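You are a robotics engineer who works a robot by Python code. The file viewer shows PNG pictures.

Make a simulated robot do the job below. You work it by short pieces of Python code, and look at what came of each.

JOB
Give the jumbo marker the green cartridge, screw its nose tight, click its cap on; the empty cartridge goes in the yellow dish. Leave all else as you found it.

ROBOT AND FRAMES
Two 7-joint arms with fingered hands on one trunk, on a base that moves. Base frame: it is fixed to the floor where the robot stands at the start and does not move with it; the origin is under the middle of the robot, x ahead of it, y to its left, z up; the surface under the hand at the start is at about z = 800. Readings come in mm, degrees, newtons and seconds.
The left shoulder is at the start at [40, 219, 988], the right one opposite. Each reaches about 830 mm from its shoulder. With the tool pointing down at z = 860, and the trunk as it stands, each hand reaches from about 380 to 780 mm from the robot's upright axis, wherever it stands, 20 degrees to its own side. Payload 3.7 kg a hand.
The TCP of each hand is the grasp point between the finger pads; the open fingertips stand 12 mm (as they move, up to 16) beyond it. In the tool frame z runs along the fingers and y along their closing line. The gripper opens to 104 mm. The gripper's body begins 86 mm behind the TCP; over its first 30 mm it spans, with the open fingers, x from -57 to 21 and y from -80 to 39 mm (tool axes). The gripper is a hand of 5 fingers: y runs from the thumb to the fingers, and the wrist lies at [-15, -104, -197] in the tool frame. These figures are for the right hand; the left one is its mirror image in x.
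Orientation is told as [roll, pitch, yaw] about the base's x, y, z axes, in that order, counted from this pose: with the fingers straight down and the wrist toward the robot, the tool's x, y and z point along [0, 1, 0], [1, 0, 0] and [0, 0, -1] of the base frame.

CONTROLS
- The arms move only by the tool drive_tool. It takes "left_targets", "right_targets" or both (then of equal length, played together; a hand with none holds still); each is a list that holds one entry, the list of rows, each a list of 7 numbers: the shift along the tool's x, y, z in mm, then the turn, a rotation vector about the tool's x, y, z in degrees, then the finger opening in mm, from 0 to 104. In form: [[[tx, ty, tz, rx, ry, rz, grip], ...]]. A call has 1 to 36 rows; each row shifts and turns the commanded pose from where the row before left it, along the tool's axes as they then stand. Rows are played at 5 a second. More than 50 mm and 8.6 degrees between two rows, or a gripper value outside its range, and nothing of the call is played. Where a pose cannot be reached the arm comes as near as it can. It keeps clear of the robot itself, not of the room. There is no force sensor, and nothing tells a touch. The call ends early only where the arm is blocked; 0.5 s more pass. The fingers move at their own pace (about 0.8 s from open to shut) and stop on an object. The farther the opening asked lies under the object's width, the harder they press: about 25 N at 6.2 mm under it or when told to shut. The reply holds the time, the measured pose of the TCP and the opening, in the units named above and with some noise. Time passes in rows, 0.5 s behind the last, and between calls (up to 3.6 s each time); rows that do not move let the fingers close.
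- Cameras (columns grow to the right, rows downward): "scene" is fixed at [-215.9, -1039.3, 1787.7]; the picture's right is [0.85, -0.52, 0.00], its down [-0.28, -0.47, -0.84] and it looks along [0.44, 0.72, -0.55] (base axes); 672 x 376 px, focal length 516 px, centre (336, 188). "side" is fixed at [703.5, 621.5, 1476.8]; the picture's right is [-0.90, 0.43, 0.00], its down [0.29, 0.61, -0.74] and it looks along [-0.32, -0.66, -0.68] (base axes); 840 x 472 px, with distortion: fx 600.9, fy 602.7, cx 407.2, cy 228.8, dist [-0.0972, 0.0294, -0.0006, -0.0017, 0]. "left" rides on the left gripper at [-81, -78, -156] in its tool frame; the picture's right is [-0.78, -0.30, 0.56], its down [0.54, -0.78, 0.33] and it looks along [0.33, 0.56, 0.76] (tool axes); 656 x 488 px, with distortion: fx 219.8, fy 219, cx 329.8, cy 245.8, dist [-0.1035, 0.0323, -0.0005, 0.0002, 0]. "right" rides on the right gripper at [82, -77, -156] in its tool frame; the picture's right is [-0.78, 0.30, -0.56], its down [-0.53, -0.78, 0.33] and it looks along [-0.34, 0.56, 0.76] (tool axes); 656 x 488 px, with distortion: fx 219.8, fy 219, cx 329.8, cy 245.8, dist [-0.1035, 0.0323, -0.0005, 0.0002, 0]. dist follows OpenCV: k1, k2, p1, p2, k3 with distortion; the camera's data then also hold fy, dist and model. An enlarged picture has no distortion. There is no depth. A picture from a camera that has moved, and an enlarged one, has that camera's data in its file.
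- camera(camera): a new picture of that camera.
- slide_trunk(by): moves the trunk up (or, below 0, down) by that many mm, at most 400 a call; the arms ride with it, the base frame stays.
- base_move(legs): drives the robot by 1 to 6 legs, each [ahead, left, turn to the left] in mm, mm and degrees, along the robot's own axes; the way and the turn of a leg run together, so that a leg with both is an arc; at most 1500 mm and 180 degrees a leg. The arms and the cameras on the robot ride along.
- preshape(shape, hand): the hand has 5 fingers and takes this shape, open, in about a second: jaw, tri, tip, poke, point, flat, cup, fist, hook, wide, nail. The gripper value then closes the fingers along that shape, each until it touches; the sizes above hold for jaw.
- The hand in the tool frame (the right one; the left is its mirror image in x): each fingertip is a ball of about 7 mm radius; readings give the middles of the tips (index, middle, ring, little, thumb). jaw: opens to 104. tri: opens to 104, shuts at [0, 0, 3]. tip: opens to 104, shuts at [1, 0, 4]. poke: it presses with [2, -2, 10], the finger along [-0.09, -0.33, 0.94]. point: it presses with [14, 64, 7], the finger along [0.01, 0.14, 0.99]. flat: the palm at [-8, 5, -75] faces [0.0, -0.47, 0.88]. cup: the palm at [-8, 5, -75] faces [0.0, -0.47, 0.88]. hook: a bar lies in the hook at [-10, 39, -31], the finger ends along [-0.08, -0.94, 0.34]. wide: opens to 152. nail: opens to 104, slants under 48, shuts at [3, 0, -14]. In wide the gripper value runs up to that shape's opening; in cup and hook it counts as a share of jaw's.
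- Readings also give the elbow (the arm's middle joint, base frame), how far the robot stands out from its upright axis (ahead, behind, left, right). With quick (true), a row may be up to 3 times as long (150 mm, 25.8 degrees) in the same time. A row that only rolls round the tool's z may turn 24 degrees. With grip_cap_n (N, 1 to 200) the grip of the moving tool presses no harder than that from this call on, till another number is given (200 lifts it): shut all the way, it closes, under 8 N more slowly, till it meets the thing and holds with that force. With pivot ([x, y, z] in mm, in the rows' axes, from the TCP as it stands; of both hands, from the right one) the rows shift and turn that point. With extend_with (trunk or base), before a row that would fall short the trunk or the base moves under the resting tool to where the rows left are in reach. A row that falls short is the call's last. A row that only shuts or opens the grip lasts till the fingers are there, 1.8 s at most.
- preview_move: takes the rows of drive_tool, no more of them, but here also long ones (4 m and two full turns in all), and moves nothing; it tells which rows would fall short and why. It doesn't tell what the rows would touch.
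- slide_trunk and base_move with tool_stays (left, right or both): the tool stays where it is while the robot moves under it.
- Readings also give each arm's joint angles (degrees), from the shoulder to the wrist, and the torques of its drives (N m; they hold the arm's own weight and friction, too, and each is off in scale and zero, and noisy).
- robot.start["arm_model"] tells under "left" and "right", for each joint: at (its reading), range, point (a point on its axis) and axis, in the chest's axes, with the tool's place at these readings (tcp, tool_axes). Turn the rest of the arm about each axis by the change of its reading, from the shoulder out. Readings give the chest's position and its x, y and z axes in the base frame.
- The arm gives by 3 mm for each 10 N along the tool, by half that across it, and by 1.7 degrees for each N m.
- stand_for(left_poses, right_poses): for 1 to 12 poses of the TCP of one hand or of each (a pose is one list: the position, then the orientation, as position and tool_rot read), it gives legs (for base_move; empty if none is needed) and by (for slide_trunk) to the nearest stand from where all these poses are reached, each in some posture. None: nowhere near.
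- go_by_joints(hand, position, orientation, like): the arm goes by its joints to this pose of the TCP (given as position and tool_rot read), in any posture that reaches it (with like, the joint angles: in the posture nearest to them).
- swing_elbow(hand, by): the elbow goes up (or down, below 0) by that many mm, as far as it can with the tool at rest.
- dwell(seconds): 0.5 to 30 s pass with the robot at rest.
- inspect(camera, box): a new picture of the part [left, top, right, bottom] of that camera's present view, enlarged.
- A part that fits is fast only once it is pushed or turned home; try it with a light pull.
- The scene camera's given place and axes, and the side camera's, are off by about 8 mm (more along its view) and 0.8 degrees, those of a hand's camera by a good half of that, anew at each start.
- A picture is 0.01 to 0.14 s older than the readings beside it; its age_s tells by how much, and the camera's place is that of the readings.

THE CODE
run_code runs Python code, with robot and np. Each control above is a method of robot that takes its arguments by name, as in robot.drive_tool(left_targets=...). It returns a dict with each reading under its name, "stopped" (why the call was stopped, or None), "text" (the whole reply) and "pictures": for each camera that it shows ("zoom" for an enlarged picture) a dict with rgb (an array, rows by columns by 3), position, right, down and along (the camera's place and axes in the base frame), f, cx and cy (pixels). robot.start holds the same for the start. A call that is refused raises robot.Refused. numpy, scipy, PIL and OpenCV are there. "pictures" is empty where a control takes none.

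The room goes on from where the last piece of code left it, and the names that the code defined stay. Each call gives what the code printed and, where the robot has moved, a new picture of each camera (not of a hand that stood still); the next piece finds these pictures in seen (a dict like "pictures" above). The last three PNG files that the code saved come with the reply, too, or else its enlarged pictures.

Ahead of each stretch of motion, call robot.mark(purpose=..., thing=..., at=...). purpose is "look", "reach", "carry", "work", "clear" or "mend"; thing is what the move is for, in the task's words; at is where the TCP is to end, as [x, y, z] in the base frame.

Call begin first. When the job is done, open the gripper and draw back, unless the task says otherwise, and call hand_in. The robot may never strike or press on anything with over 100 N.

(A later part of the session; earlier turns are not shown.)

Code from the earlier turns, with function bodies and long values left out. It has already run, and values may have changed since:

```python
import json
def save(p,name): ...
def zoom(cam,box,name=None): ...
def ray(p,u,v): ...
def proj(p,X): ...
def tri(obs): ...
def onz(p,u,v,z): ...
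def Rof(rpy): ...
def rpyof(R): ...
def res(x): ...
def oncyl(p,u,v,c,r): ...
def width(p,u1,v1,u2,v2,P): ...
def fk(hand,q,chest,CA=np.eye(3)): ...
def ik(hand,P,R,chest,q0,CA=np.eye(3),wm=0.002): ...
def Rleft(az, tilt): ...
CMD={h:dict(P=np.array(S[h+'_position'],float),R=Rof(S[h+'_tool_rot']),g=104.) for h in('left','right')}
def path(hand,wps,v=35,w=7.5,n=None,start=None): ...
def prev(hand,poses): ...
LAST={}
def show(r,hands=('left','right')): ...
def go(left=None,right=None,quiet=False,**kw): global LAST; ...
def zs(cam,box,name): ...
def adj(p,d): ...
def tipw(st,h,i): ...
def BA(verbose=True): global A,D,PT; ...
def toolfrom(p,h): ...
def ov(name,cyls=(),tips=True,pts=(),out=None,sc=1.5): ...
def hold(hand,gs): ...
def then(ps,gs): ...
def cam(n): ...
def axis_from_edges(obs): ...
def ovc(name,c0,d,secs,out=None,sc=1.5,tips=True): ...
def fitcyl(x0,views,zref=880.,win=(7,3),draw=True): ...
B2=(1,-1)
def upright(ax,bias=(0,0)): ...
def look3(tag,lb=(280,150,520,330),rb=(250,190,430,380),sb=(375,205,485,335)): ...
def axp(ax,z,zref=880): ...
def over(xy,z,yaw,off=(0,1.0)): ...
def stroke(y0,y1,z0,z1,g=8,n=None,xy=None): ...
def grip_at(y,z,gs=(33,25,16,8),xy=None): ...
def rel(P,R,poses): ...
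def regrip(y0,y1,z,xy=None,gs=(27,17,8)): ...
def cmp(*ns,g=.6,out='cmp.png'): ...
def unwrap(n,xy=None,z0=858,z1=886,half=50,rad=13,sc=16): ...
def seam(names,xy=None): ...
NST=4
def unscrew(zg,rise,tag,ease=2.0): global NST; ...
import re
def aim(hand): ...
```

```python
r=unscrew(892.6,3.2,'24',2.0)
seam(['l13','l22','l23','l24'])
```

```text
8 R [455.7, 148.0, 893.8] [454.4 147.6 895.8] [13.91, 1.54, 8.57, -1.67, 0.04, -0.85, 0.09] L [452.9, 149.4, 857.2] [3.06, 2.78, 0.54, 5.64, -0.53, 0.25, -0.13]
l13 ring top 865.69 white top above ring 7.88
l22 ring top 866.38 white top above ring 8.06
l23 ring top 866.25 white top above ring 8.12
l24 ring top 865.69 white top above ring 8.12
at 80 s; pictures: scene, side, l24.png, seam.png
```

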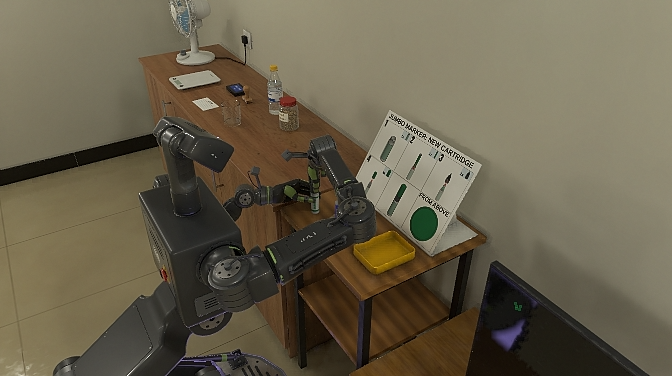

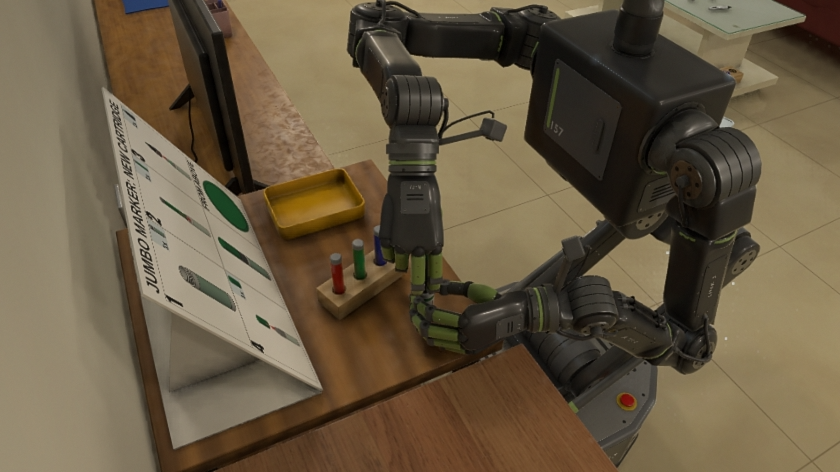

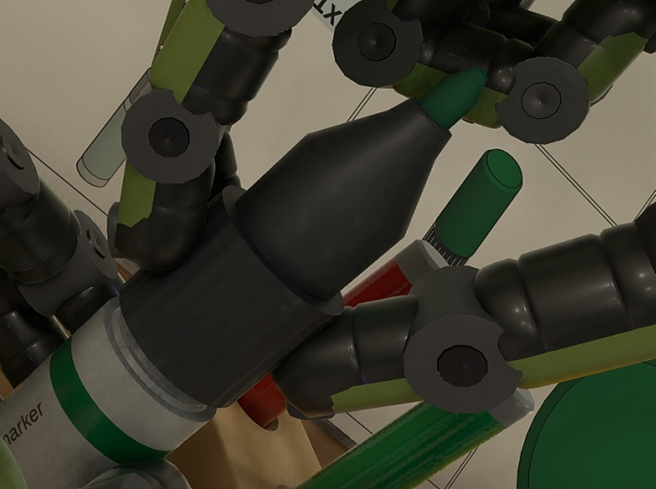

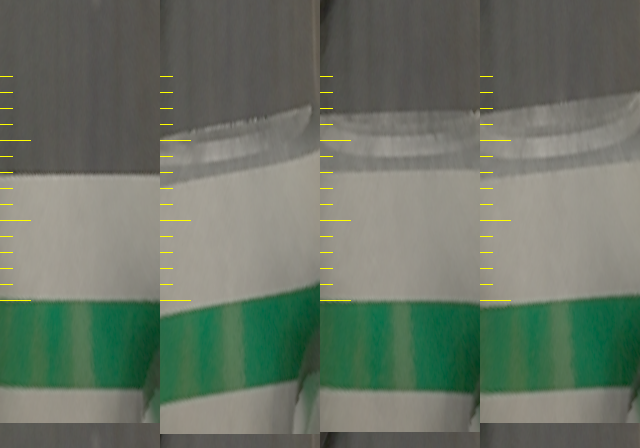

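```python
zs('scene',[290,160,345,220],'c8');zs('right',[260,240,390,340],'r24');zs('left',[315,240,395,320],'l24b')
cmp('l23','l24')
```

```text
at 80 s; pictures: r24.png, l24b.png, cmp.png
```

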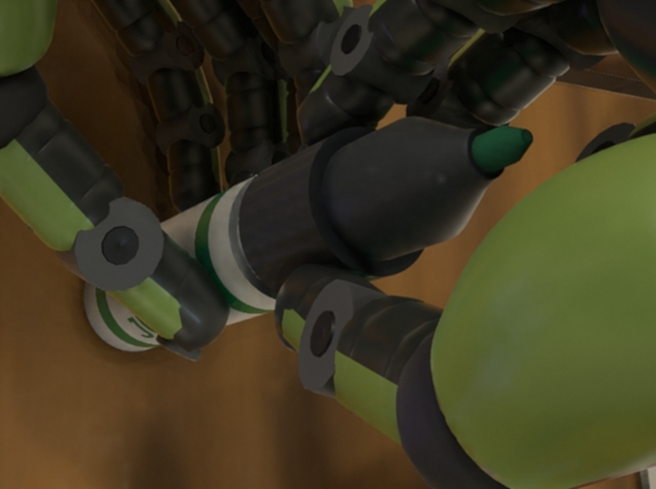

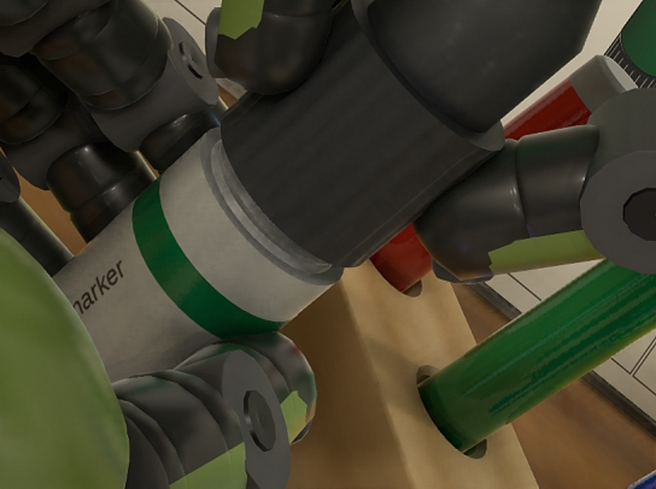

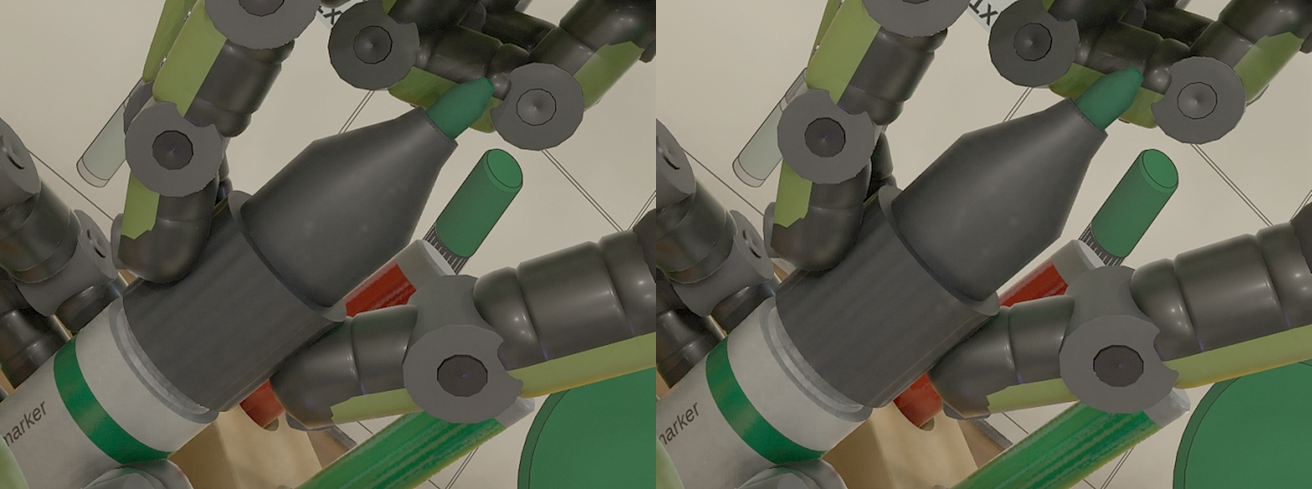

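```python
r=unscrew(893.1,3.2,'25',2.0)
seam(['l13','l23','l24','l25'])
```

```text
9 R [454.5, 149.9, 894.7] [454.4 147.6 896.3] [14.37, 2.17, 8.4, -0.63, -0.17, -0.8, 0.04] L [453.2, 149.2, 856.8] [2.97, 3.47, 1.06, 5.72, -0.2, 0.48, -0.12]
l13 ring top 865.69 white top above ring 7.88
l23 ring top 866.25 white top above ring 8.12
l24 ring top 865.69 white top above ring 8.12
l25 ring top 866.25 white top above ring 8.12
at 86 s; pictures: scene, side, l25.png, seam.png
```

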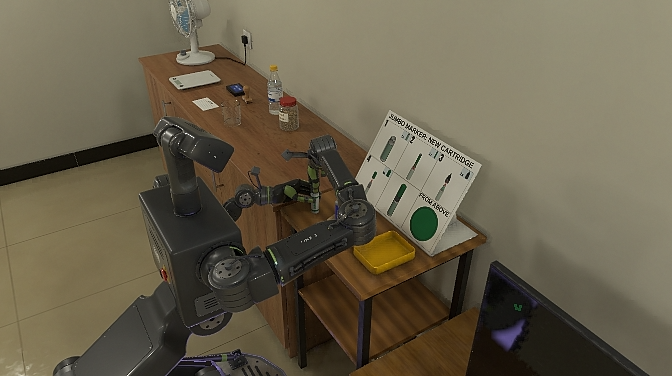

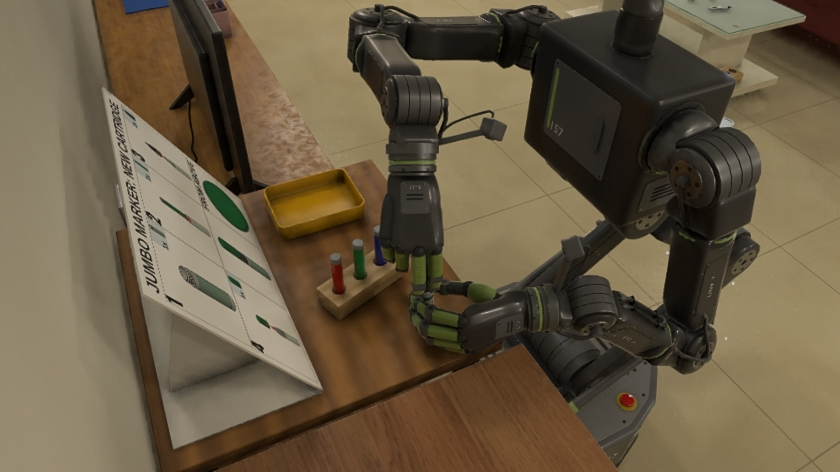

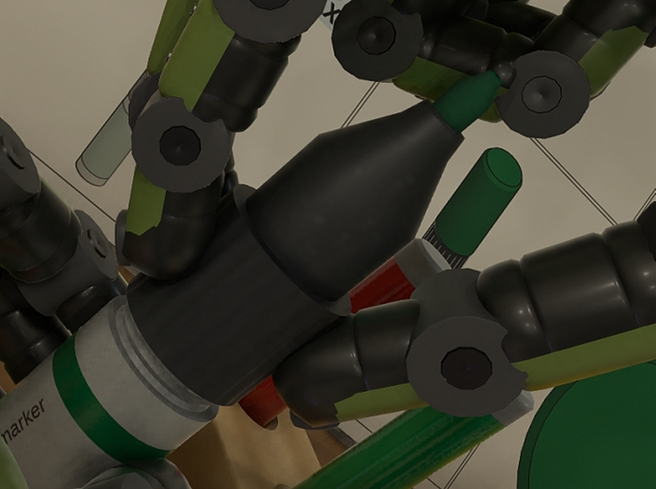

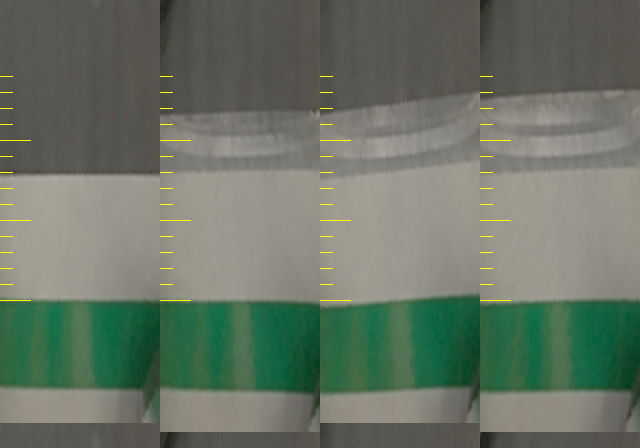

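```python
r=unscrew(893.6,3.2,'26',2.0)
seam(['l13','l24','l25','l26'])
```

```text
10 R [454.5, 149.2, 895.1] [454.4 147.6 896.8] [13.44, 4.25, 8.66, -2.4, -0.3, -0.98, -0.06] L [453.4, 149.3, 857.4] [2.7, 3.42, 0.86, 6.06, -0.15, 0.33, -0.16]
l13 ring top 865.69 white top above ring 7.88
l24 ring top 865.69 white top above ring 8.12
l25 ring top 866.25 white top above ring 8.12
l26 ring top 867.69 white top above ring 8.19
at 93 s; pictures: scene, side, l26.png, seam.png
```

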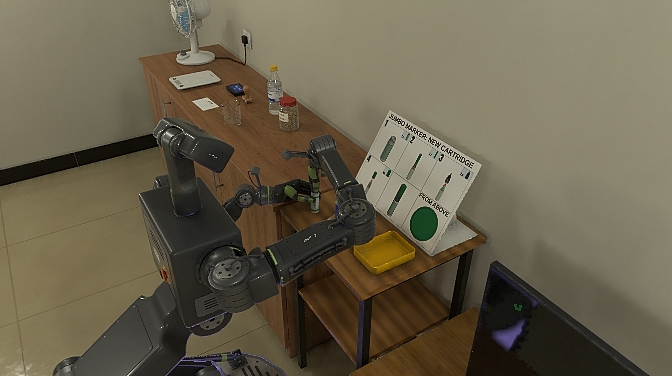

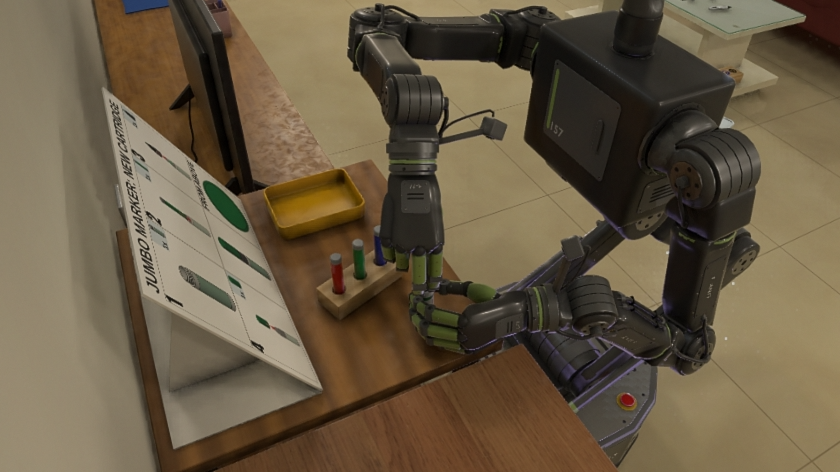

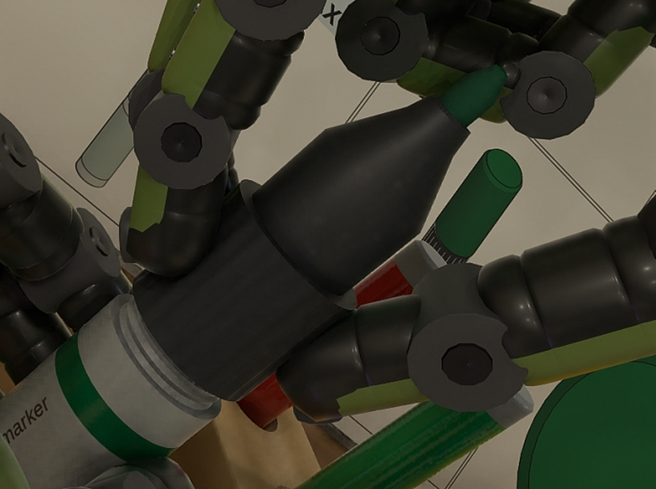

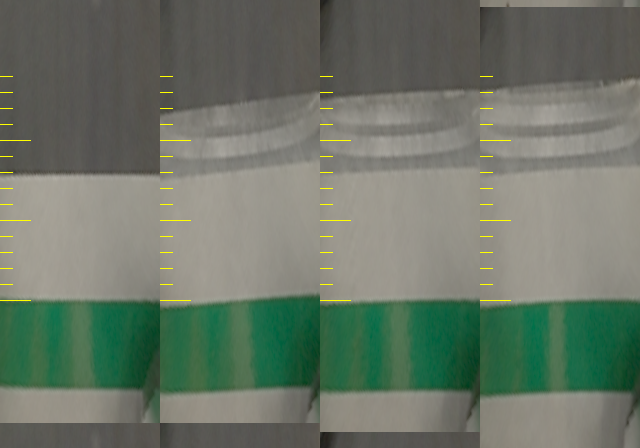

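```python
r=unscrew(894.2,3.2,'27',2.0)
seam(['l13','l25','l26','l27'])
```

```text
11 R [455.5, 150.9, 896.2] [454.4 147.6 897.4] [13.22, 2.65, 8.17, -1.98, -0.45, -0.93, -0.03] L [453.4, 148.1, 856.2] [3.2, 3.68, 0.86, 7.52, 0.32, 0.66, -0.07]
l13 ring top 865.69 white top above ring 7.88
l25 ring top 866.25 white top above ring 8.12
l26 ring top 867.69 white top above ring 8.19
l27 ring top 866.44 white top above ring 8.25
at 101 s; pictures: scene, side, l27.png, seam.png
```

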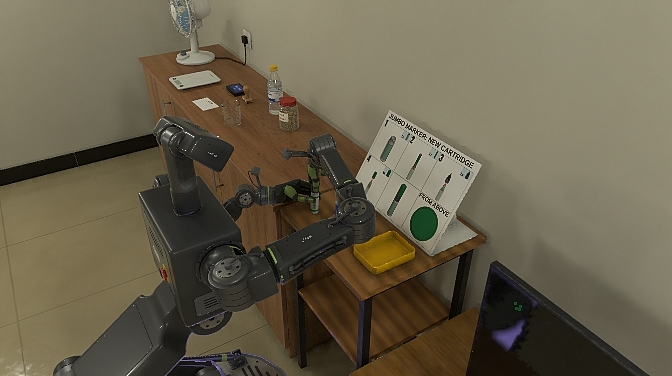

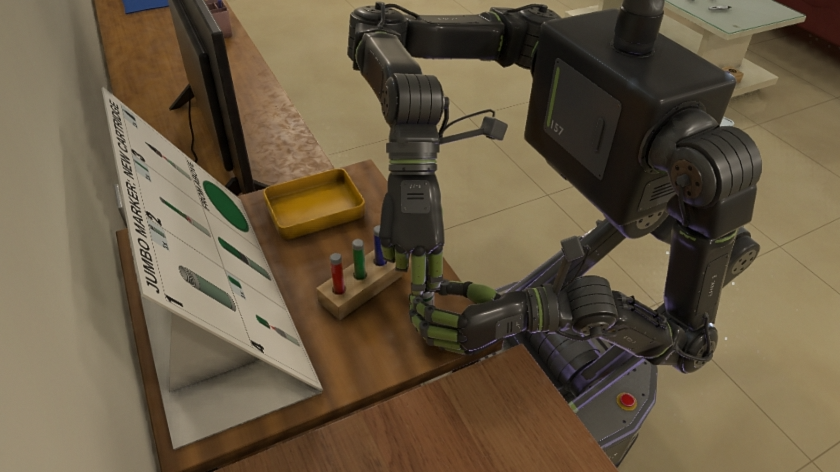

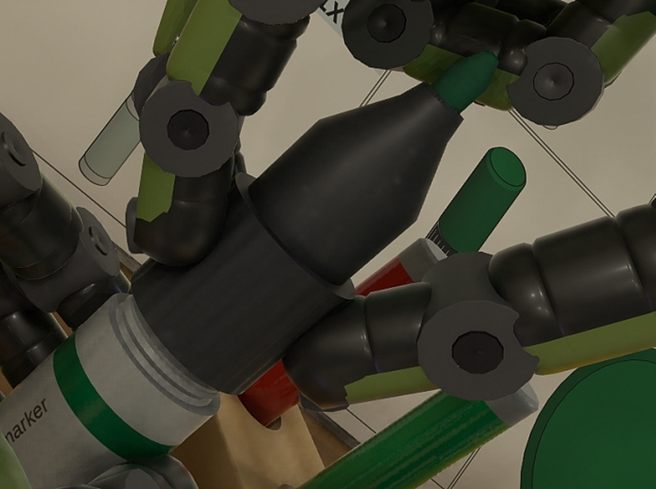

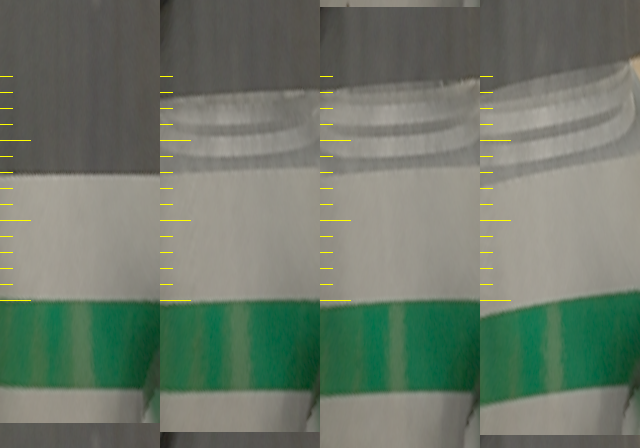

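```python
c=CMD['right']
robot.mark(purpose='work',thing='nose of the jumbo marker',at=[454.4,147.6,903])
r=go(right=[(c['P']+[0,-.2*i,1.8*i],c['R'],8) for i in(1,2,3)]);show(r,('left',))
zs('left',[320,185,440,300],'l28');zs('scene',[290,160,345,220],'c9');
```

```text
t 101.5 stopped None
right [455.6, 149.0, 900.2] [-0.2, 0.1, 66.0] w 20.2 | cmd [454.4 147.  902.8] [ 0.  0. 66.] 8
   tips [[8.1, 16.7, 2.1], [-8.9, 17.3, 3.4], [-24.5, -4.5, -66.0], [-37.0, -5.2, -70.0], [-0.1, -16.1, 2.4]]
   q [99.9, 5.9, -82.6, 83.7, -89.9, 63.5, -165.5] tq [15.57, 3.48, 9.99, -2.44, -0.46, -1.14, 0.02]
chest [0.6, 0.3, 989.8]
t 101.5 stopped None
left [453.4, 148.6, 858.8] [-82.9, -3.0, 30.1] w 20.5 | cmd [452.8 148.  856.5] [-82.8  -3.   30. ] 10.0
   tips [[-5.3, 18.3, 3.0], [10.9, 17.6, 3.3], [26.2, 16.8, -0.1], [41.7, 16.8, -12.4], [-0.5, -14.3, 1.1]]
   q [-4.5, 12.6, 5.3, 137.2, 37.7, -48.2, 68.4] tq [2.16, 3.65, 0.26, 4.99, -0.34, -0.14, -0.19]
chest [0.6, 0.3, 989.8]
at 101 s; pictures: scene, right, side, l28.png, c9.png
```

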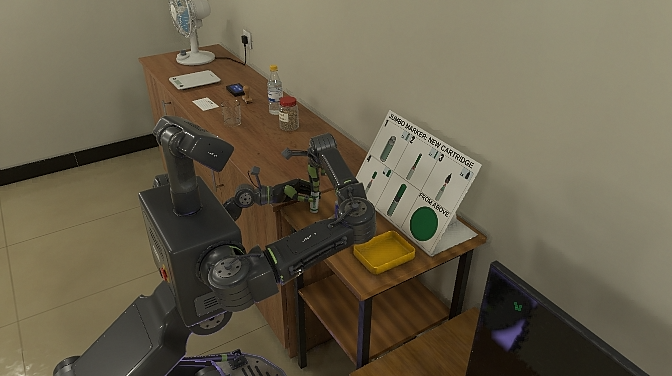

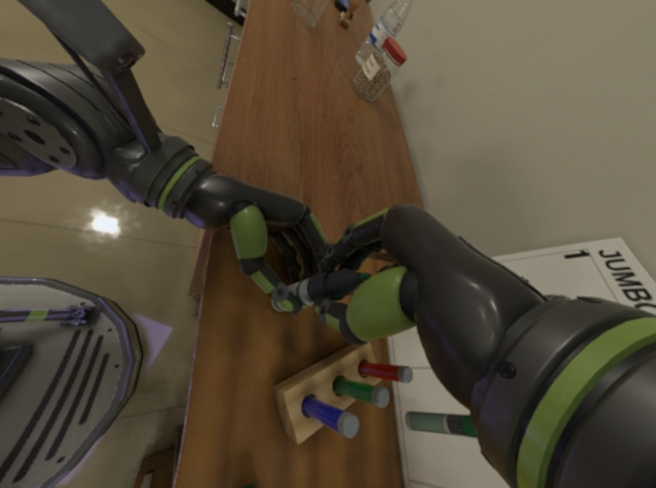

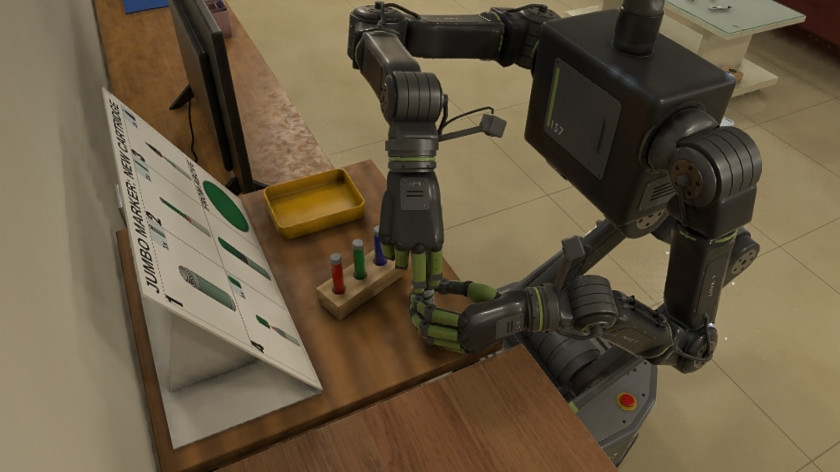

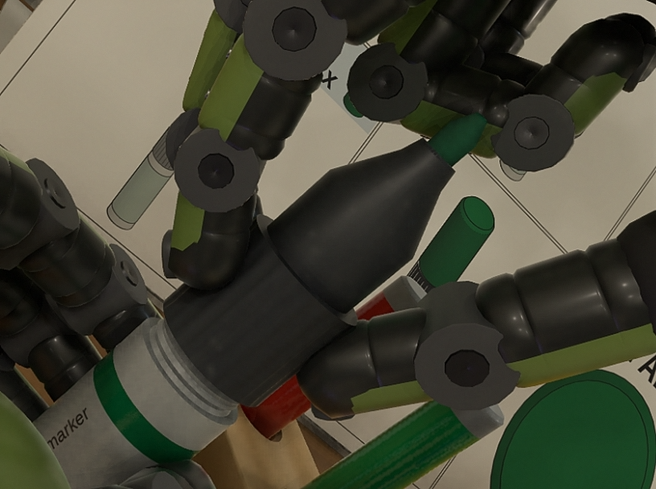

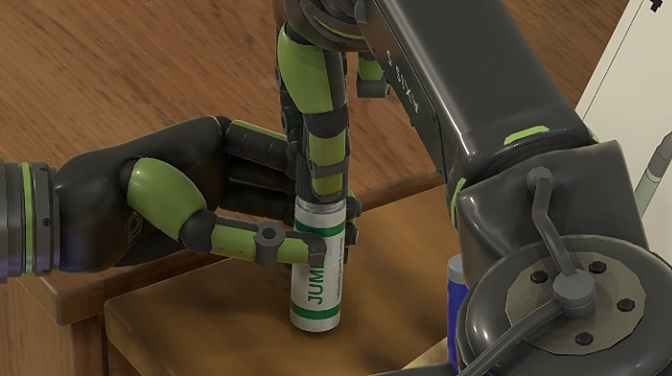

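```python
zs('right',[260,240,390,340],'r28')
print('nib',tri([(cam('l28'),486,116),(cam('r28'),530,136)]))
ax=fitcyl([455.4,149.4,0,0],{'l28':[(856,875,13,B2),(884,900,13,B2),(908,918,10.5,B2)],'r28':[(806,875,13,B2),(884,900,13,B2),(908,918,10.5,B2)],'c9':[(808,875,13,B2)]},win=(12,6,3))
for k in('l28','r28','c9'): ovc(k,axp(ax,800.5),[ax[2],ax[3],1],[(0,13),(73,13),(79,13),(103,13),(142,.5)],tips=False)
```

```text
nib (array([456.3, 152.5, 945.8]), [0.4, 0.4])
axis [453.7  148.44] tilt deg [ 3.12 -0.99] {('l28', 13, -1): (-0.09, 15), ('l28', 13, 1): (-0.01, 8), ('l28', 10.5, 1): (-0.2, 4), ('l28', 10.5, -1): (0.11, 6), ('r28', 13, 1): (0.1, 24), ('r28', 13, -1): (0.01, 36), ('r28', 10.5, 1): (0.06, 6), ('r28', 10.5, -1): (0.03, 6), ('c9', 13, 1): (0.1, 34), ('c9', 13, -1): (0.09, 26)}
at 101 s; pictures: l28_ov.png, r28_ov.png, c9_ov.png
```

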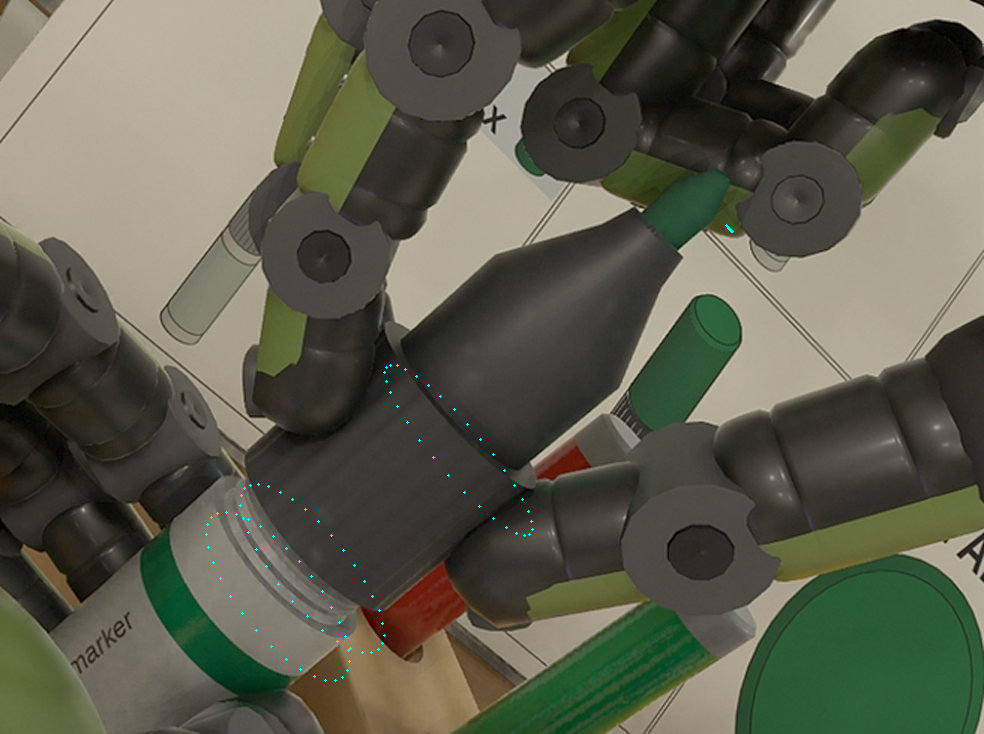

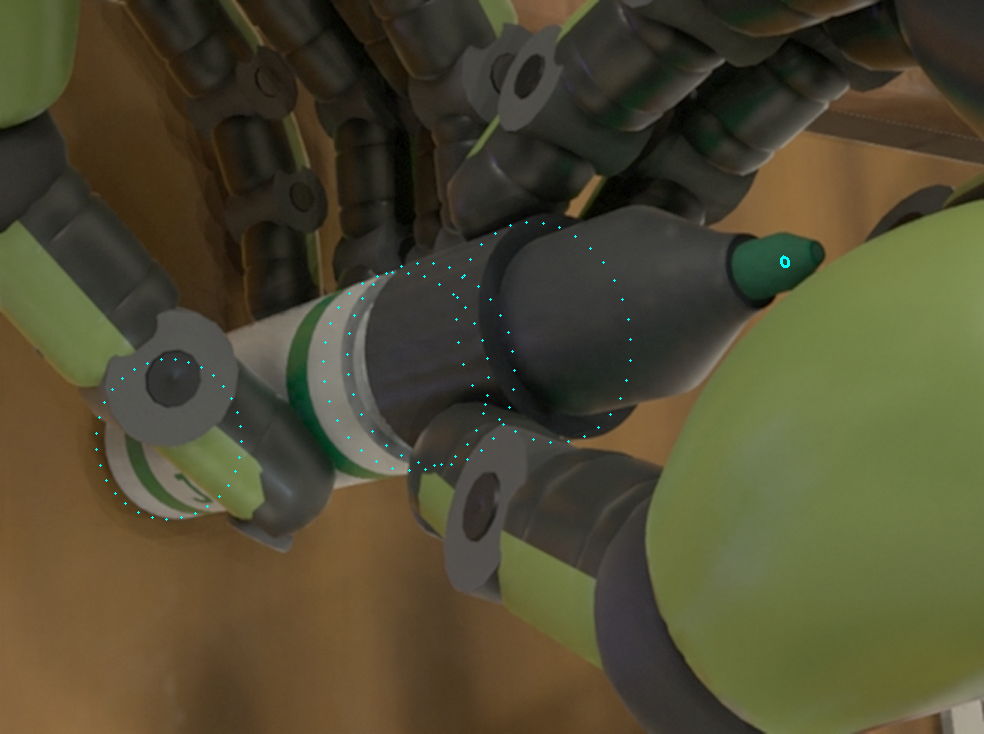

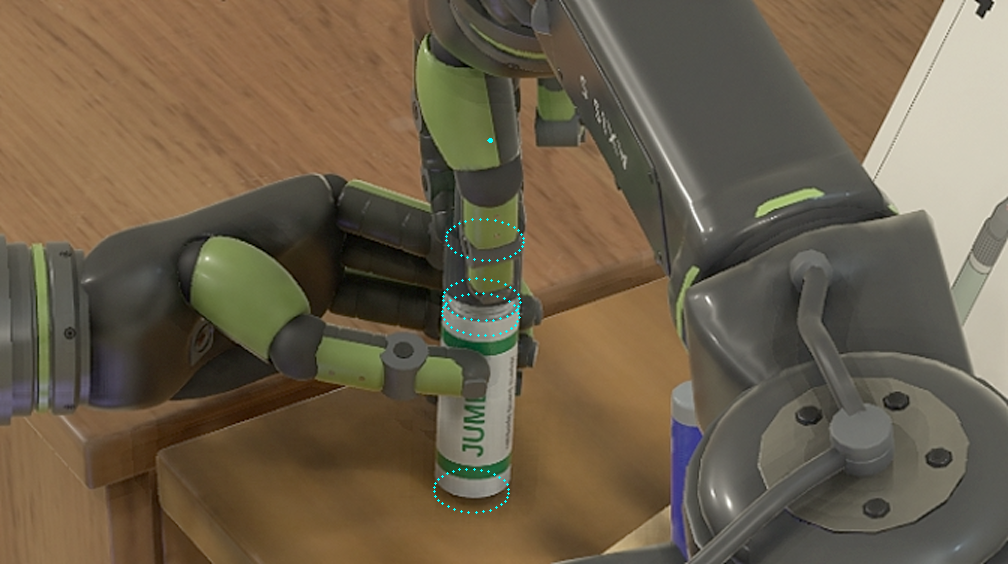

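```python
c=CMD['right']
robot.mark(purpose='work',thing='nose of the jumbo marker',at=[454.4,147.6,897])
ps=[(c['P']+[-1.2,-.8,-2],c['R'],8),(c['P']+[-1.2,-.8,-5.5],c['R'],8),(c['P']+[-1,-.6,-8],c['R'],8)]
c0=dict(c);CMD['right']=dict(c,P=ps[-1][0]);BI=np.array([-.3,-1.0]);ps+=regrip(66,-33,894.8);CMD['right']=c0
r=go(right=ps+stroke(-33,66,894.8,897.8));NST+=1;show(r,('left',))
zs('left',[320,200,440,300],'l29');zs('scene',[290,160,345,220],'c10');seam(['l13','l27','l28','l29'])
```

```text
t 108.7 stopped None
right [455.6, 149.9, 897.5] [-0.4, -0.2, 66.1] w 20.6 | cmd [454.1 147.3 897.8] [ 0.  0. 66.] 8
   tips [[9.1, 15.8, 3.0], [-9.9, 16.6, 3.2], [-25.1, -4.2, -64.8], [-36.3, -5.3, -69.9], [1.0, -16.4, 1.7]]
   q [99.9, 5.9, -82.8, 83.9, -90.1, 62.9, -165.3] tq [12.76, 2.79, 7.02, -2.48, -0.5, -0.55, -0.11]
chest [1.5, 2.4, 988.7]
t 108.7 stopped None
left [453.8, 148.1, 856.1] [-82.6, -2.9, 30.1] w 19.7 | cmd [452.8 148.  856.5] [-82.8  -3.   30. ] 10.0
   tips [[-4.7, 18.1, 3.6], [10.9, 18.1, 4.6], [27.5, 17.8, 0.4], [41.7, 16.8, -12.4], [0.4, -13.8, 2.2]]
   q [-4.4, 12.6, 5.4, 137.1, 37.6, -48.4, 68.5] tq [3.4, 3.68, 0.69, 7.65, 0.23, 0.56, -0.12]
chest [1.5, 2.4, 988.7]
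l13 ring top 865.69 white top above ring 7.88
l27 ring top 866.44 white top above ring 8.25
l28 ring top 869.69 white top above ring 8.31
l29 ring top 866.31 white top above ring 8.25
at 109 s; pictures: scene, side, l29.png, c10.png, seam.png
```

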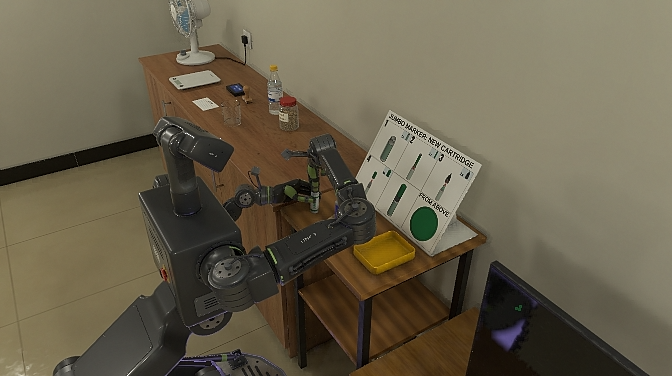

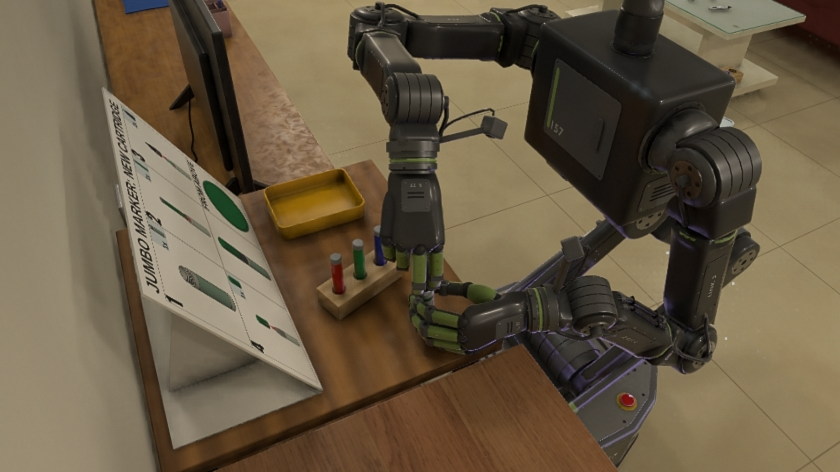

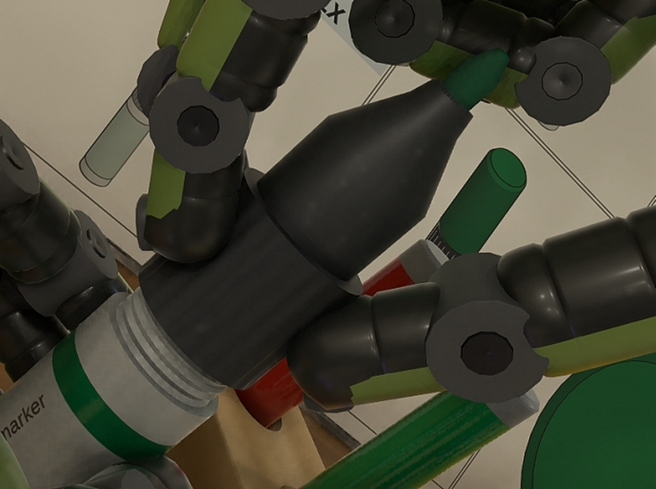

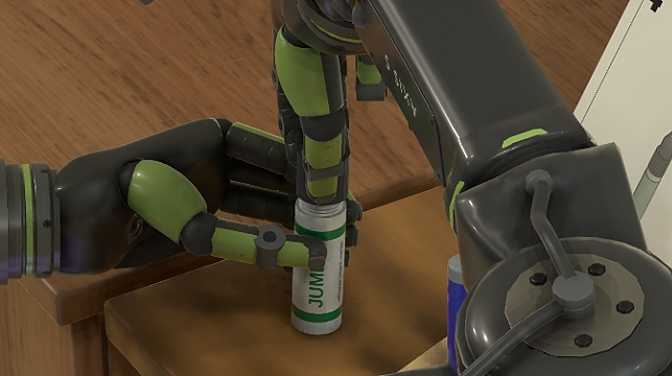

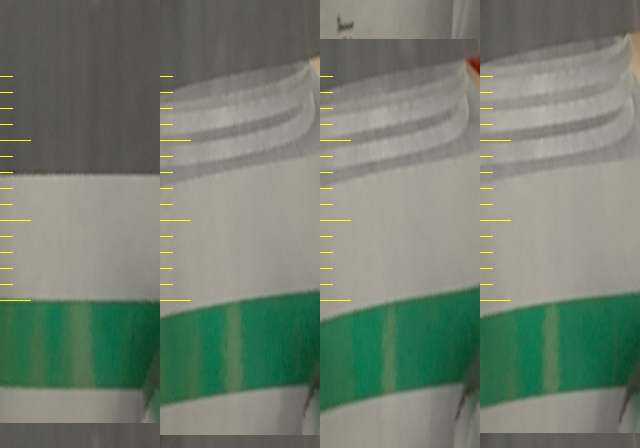

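```python
c=CMD['right']
robot.mark(purpose='work',thing='nose of the jumbo marker',at=[454.1,147.3,903])
r=go(right=[(c['P']+[0,-.15*i,1.7*i],c['R'],8) for i in(1,2,3)]);show(r,('left',))
zs('left',[320,185,440,300],'l30');
```

```text
t 109.8 stopped None
right [455.8, 150.4, 902.2] [-0.1, 0.1, 65.9] w 20.5 | cmd [454.1 146.8 902.9] [ 0.  0. 66.] 8
   tips [[9.3, 14.6, 2.6], [-7.1, 18.3, 2.3], [-25.1, -4.2, -64.8], [-36.3, -5.3, -69.9], [-0.6, -16.0, 1.9]]
   q [100.4, 5.7, -82.4, 83.3, -89.5, 63.7, -165.5] tq [12.68, 1.9, 7.01, -1.99, -0.35, -0.67, -0.01]
chest [1.6, 2.5, 988.7]
t 109.8 stopped None
left [453.6, 148.1, 856.0] [-82.6, -2.9, 30.1] w 19.7 | cmd [452.8 148.  856.5] [-82.8  -3.   30. ] 10.0
   tips [[-5.1, 17.7, 4.2], [10.9, 18.1, 4.6], [27.5, 17.8, 0.4], [41.7, 16.8, -12.4], [0.4, -13.8, 2.2]]
   q [-4.5, 12.6, 5.4, 137.2, 37.6, -48.4, 68.4] tq [3.49, 3.2, 0.67, 7.42, 0.17, 0.54, -0.07]
chest [1.6, 2.5, 988.7]
at 110 s; pictures: scene, right, side, l30.png
```

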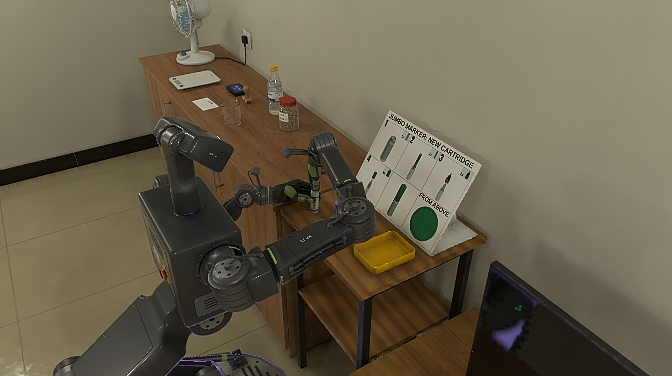

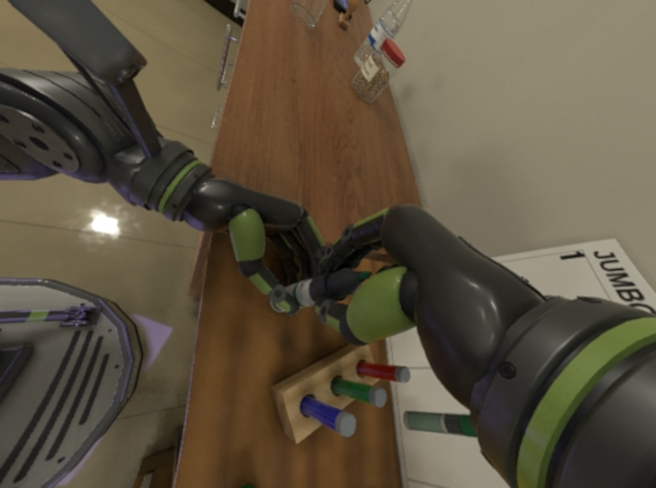

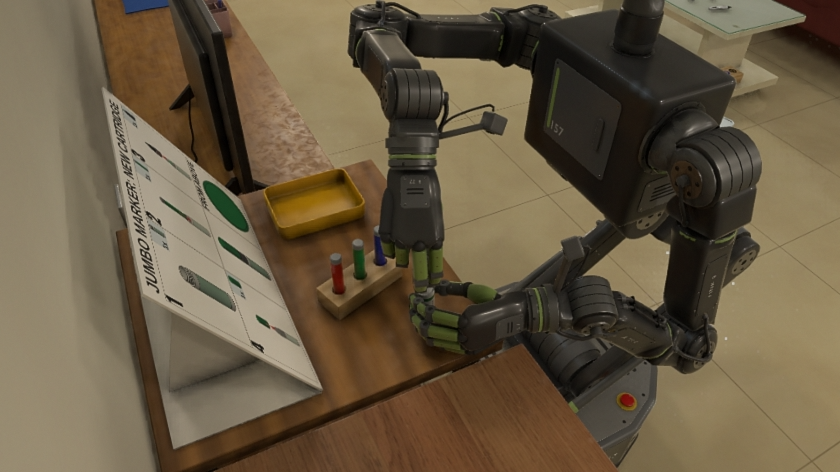

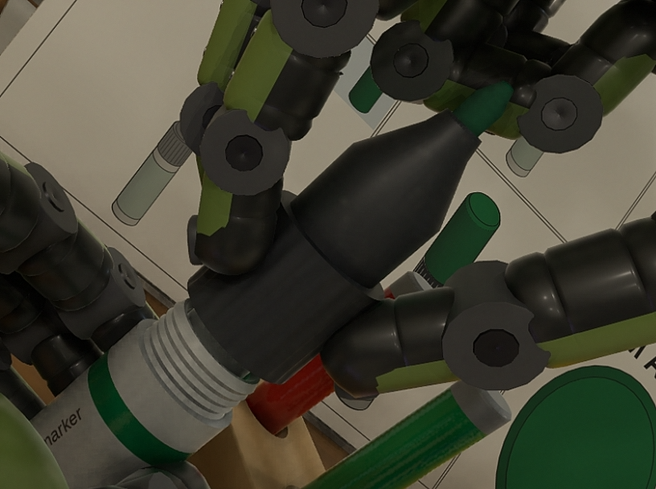

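```python
NOSE=np.array([520.,-32.]);c=CMD['right']['P'].copy()
robot.mark(purpose='carry',thing='nose of the jumbo marker',at=[520,-32,818])
ps=[(c+[0,0,dz],CMD['right']['R'],8) for dz in(4,11,20,30)]
st=dict(P=ps[-1][0],R=ps[-1][1],g=8)
ps+=path('right',[(c+[3,-6,48],Rof([0,0,64]),None),([495,50,952],Rof([0,0,42]),None),([517,-22,915],Rof([0,0,22]),None),(np.r_[NOSE,865],Rof([0,0,15]),None),(np.r_[NOSE,826],None,None)],v=30,start=st)
ps+=[(np.r_[NOSE,z],ps[-1][1],8) for z in(821,818.3)]
print(len(ps),prev('right',ps)[:60]);r=go(right=ps)
zs('left',[320,200,440,300],'l31');zs('side',[385,245,465,335],'s31');zs('right',[250,190,430,380],'r31')
```

```text
20 every row is in reach
right fingertips at the last pose, as 
t 114.1 stopped None
right [522.1, -30.3, 818.8] [-0.1, -0.1, 14.8] w 22.1 | cmd [520.  -32.  818.3] [ 0.  0. 15.] 8
   tips [[8.4, 16.1, 3.2], [-8.5, 18.4, 2.7], [-24.8, -3.9, -65.5], [-36.8, -5.3, -70.7], [1.5, -15.6, 1.8]]
   q [98.5, 27.5, -95.5, 102.6, -116.6, 69.9, -113.2] tq [12.02, 1.34, 7.01, -0.43, -0.46, -0.4, 0.13]
chest [0.6, 0.5, 989.4]
at 114 s; pictures: scene, right, side, l31.png, s31.png, r31.png
```

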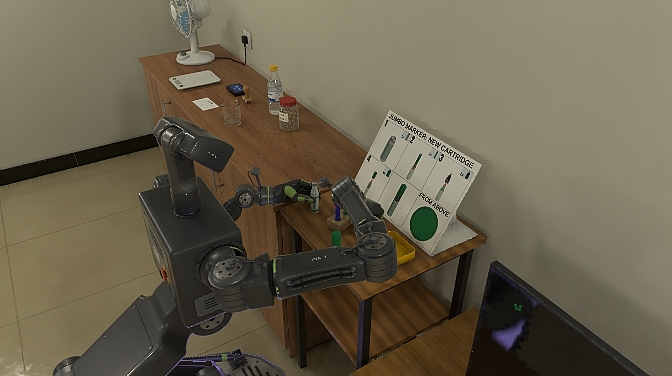

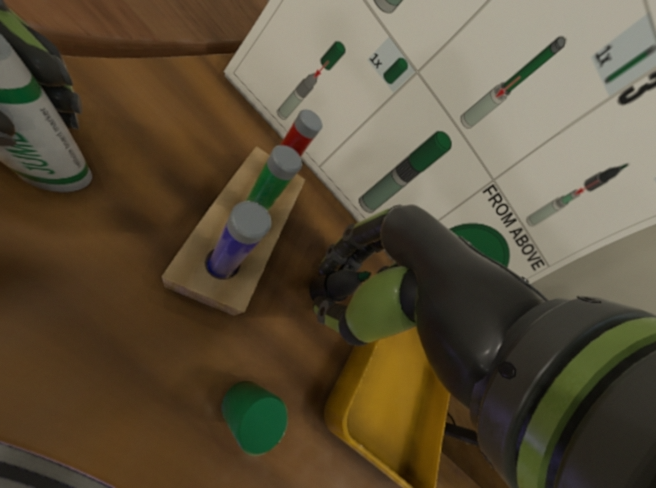

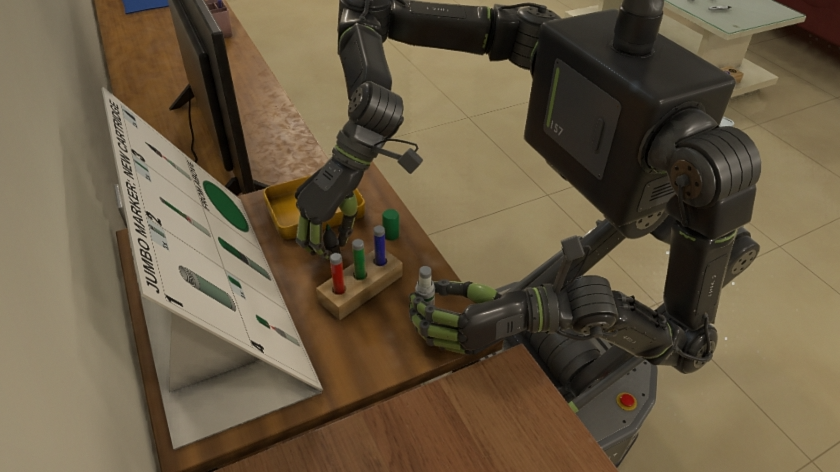

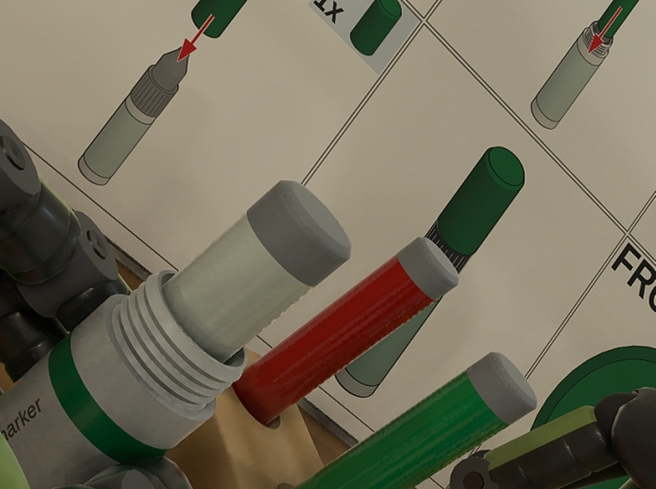

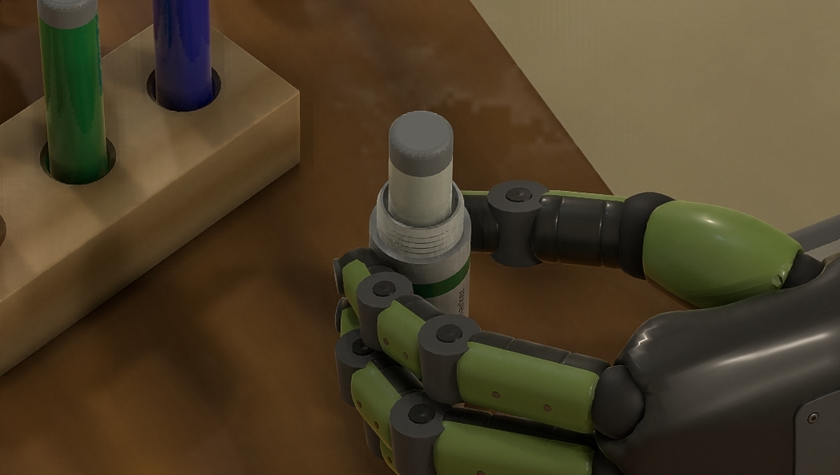

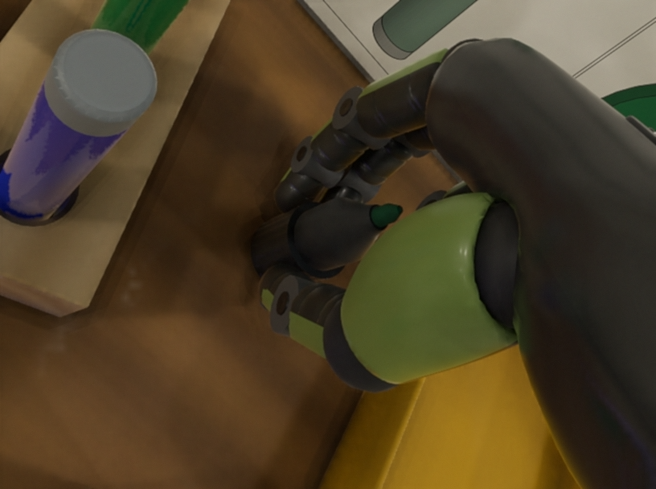

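```python
zs('side',[295,200,375,275],'s32');zs('scene',[290,160,345,220],'c11');zs('right',[0,20,150,200],'r32');zs('right',[180,95,340,290],'r33')
print('cart top',tri([(cam('l31'),315,217),(cam('s31'),421,130)]))
print('neck top',tri([(cam('l31'),203,321),(cam('s31'),420,203)]))
cmp('r32','r33')
```

```text
cart top (array([454.7, 152.1, 909.3]), [0.5, 0.5])
neck top (array([454.3, 151.5, 883.5]), [1.7, 1.7])
at 114 s; pictures: r32.png, r33.png, cmp.png
```

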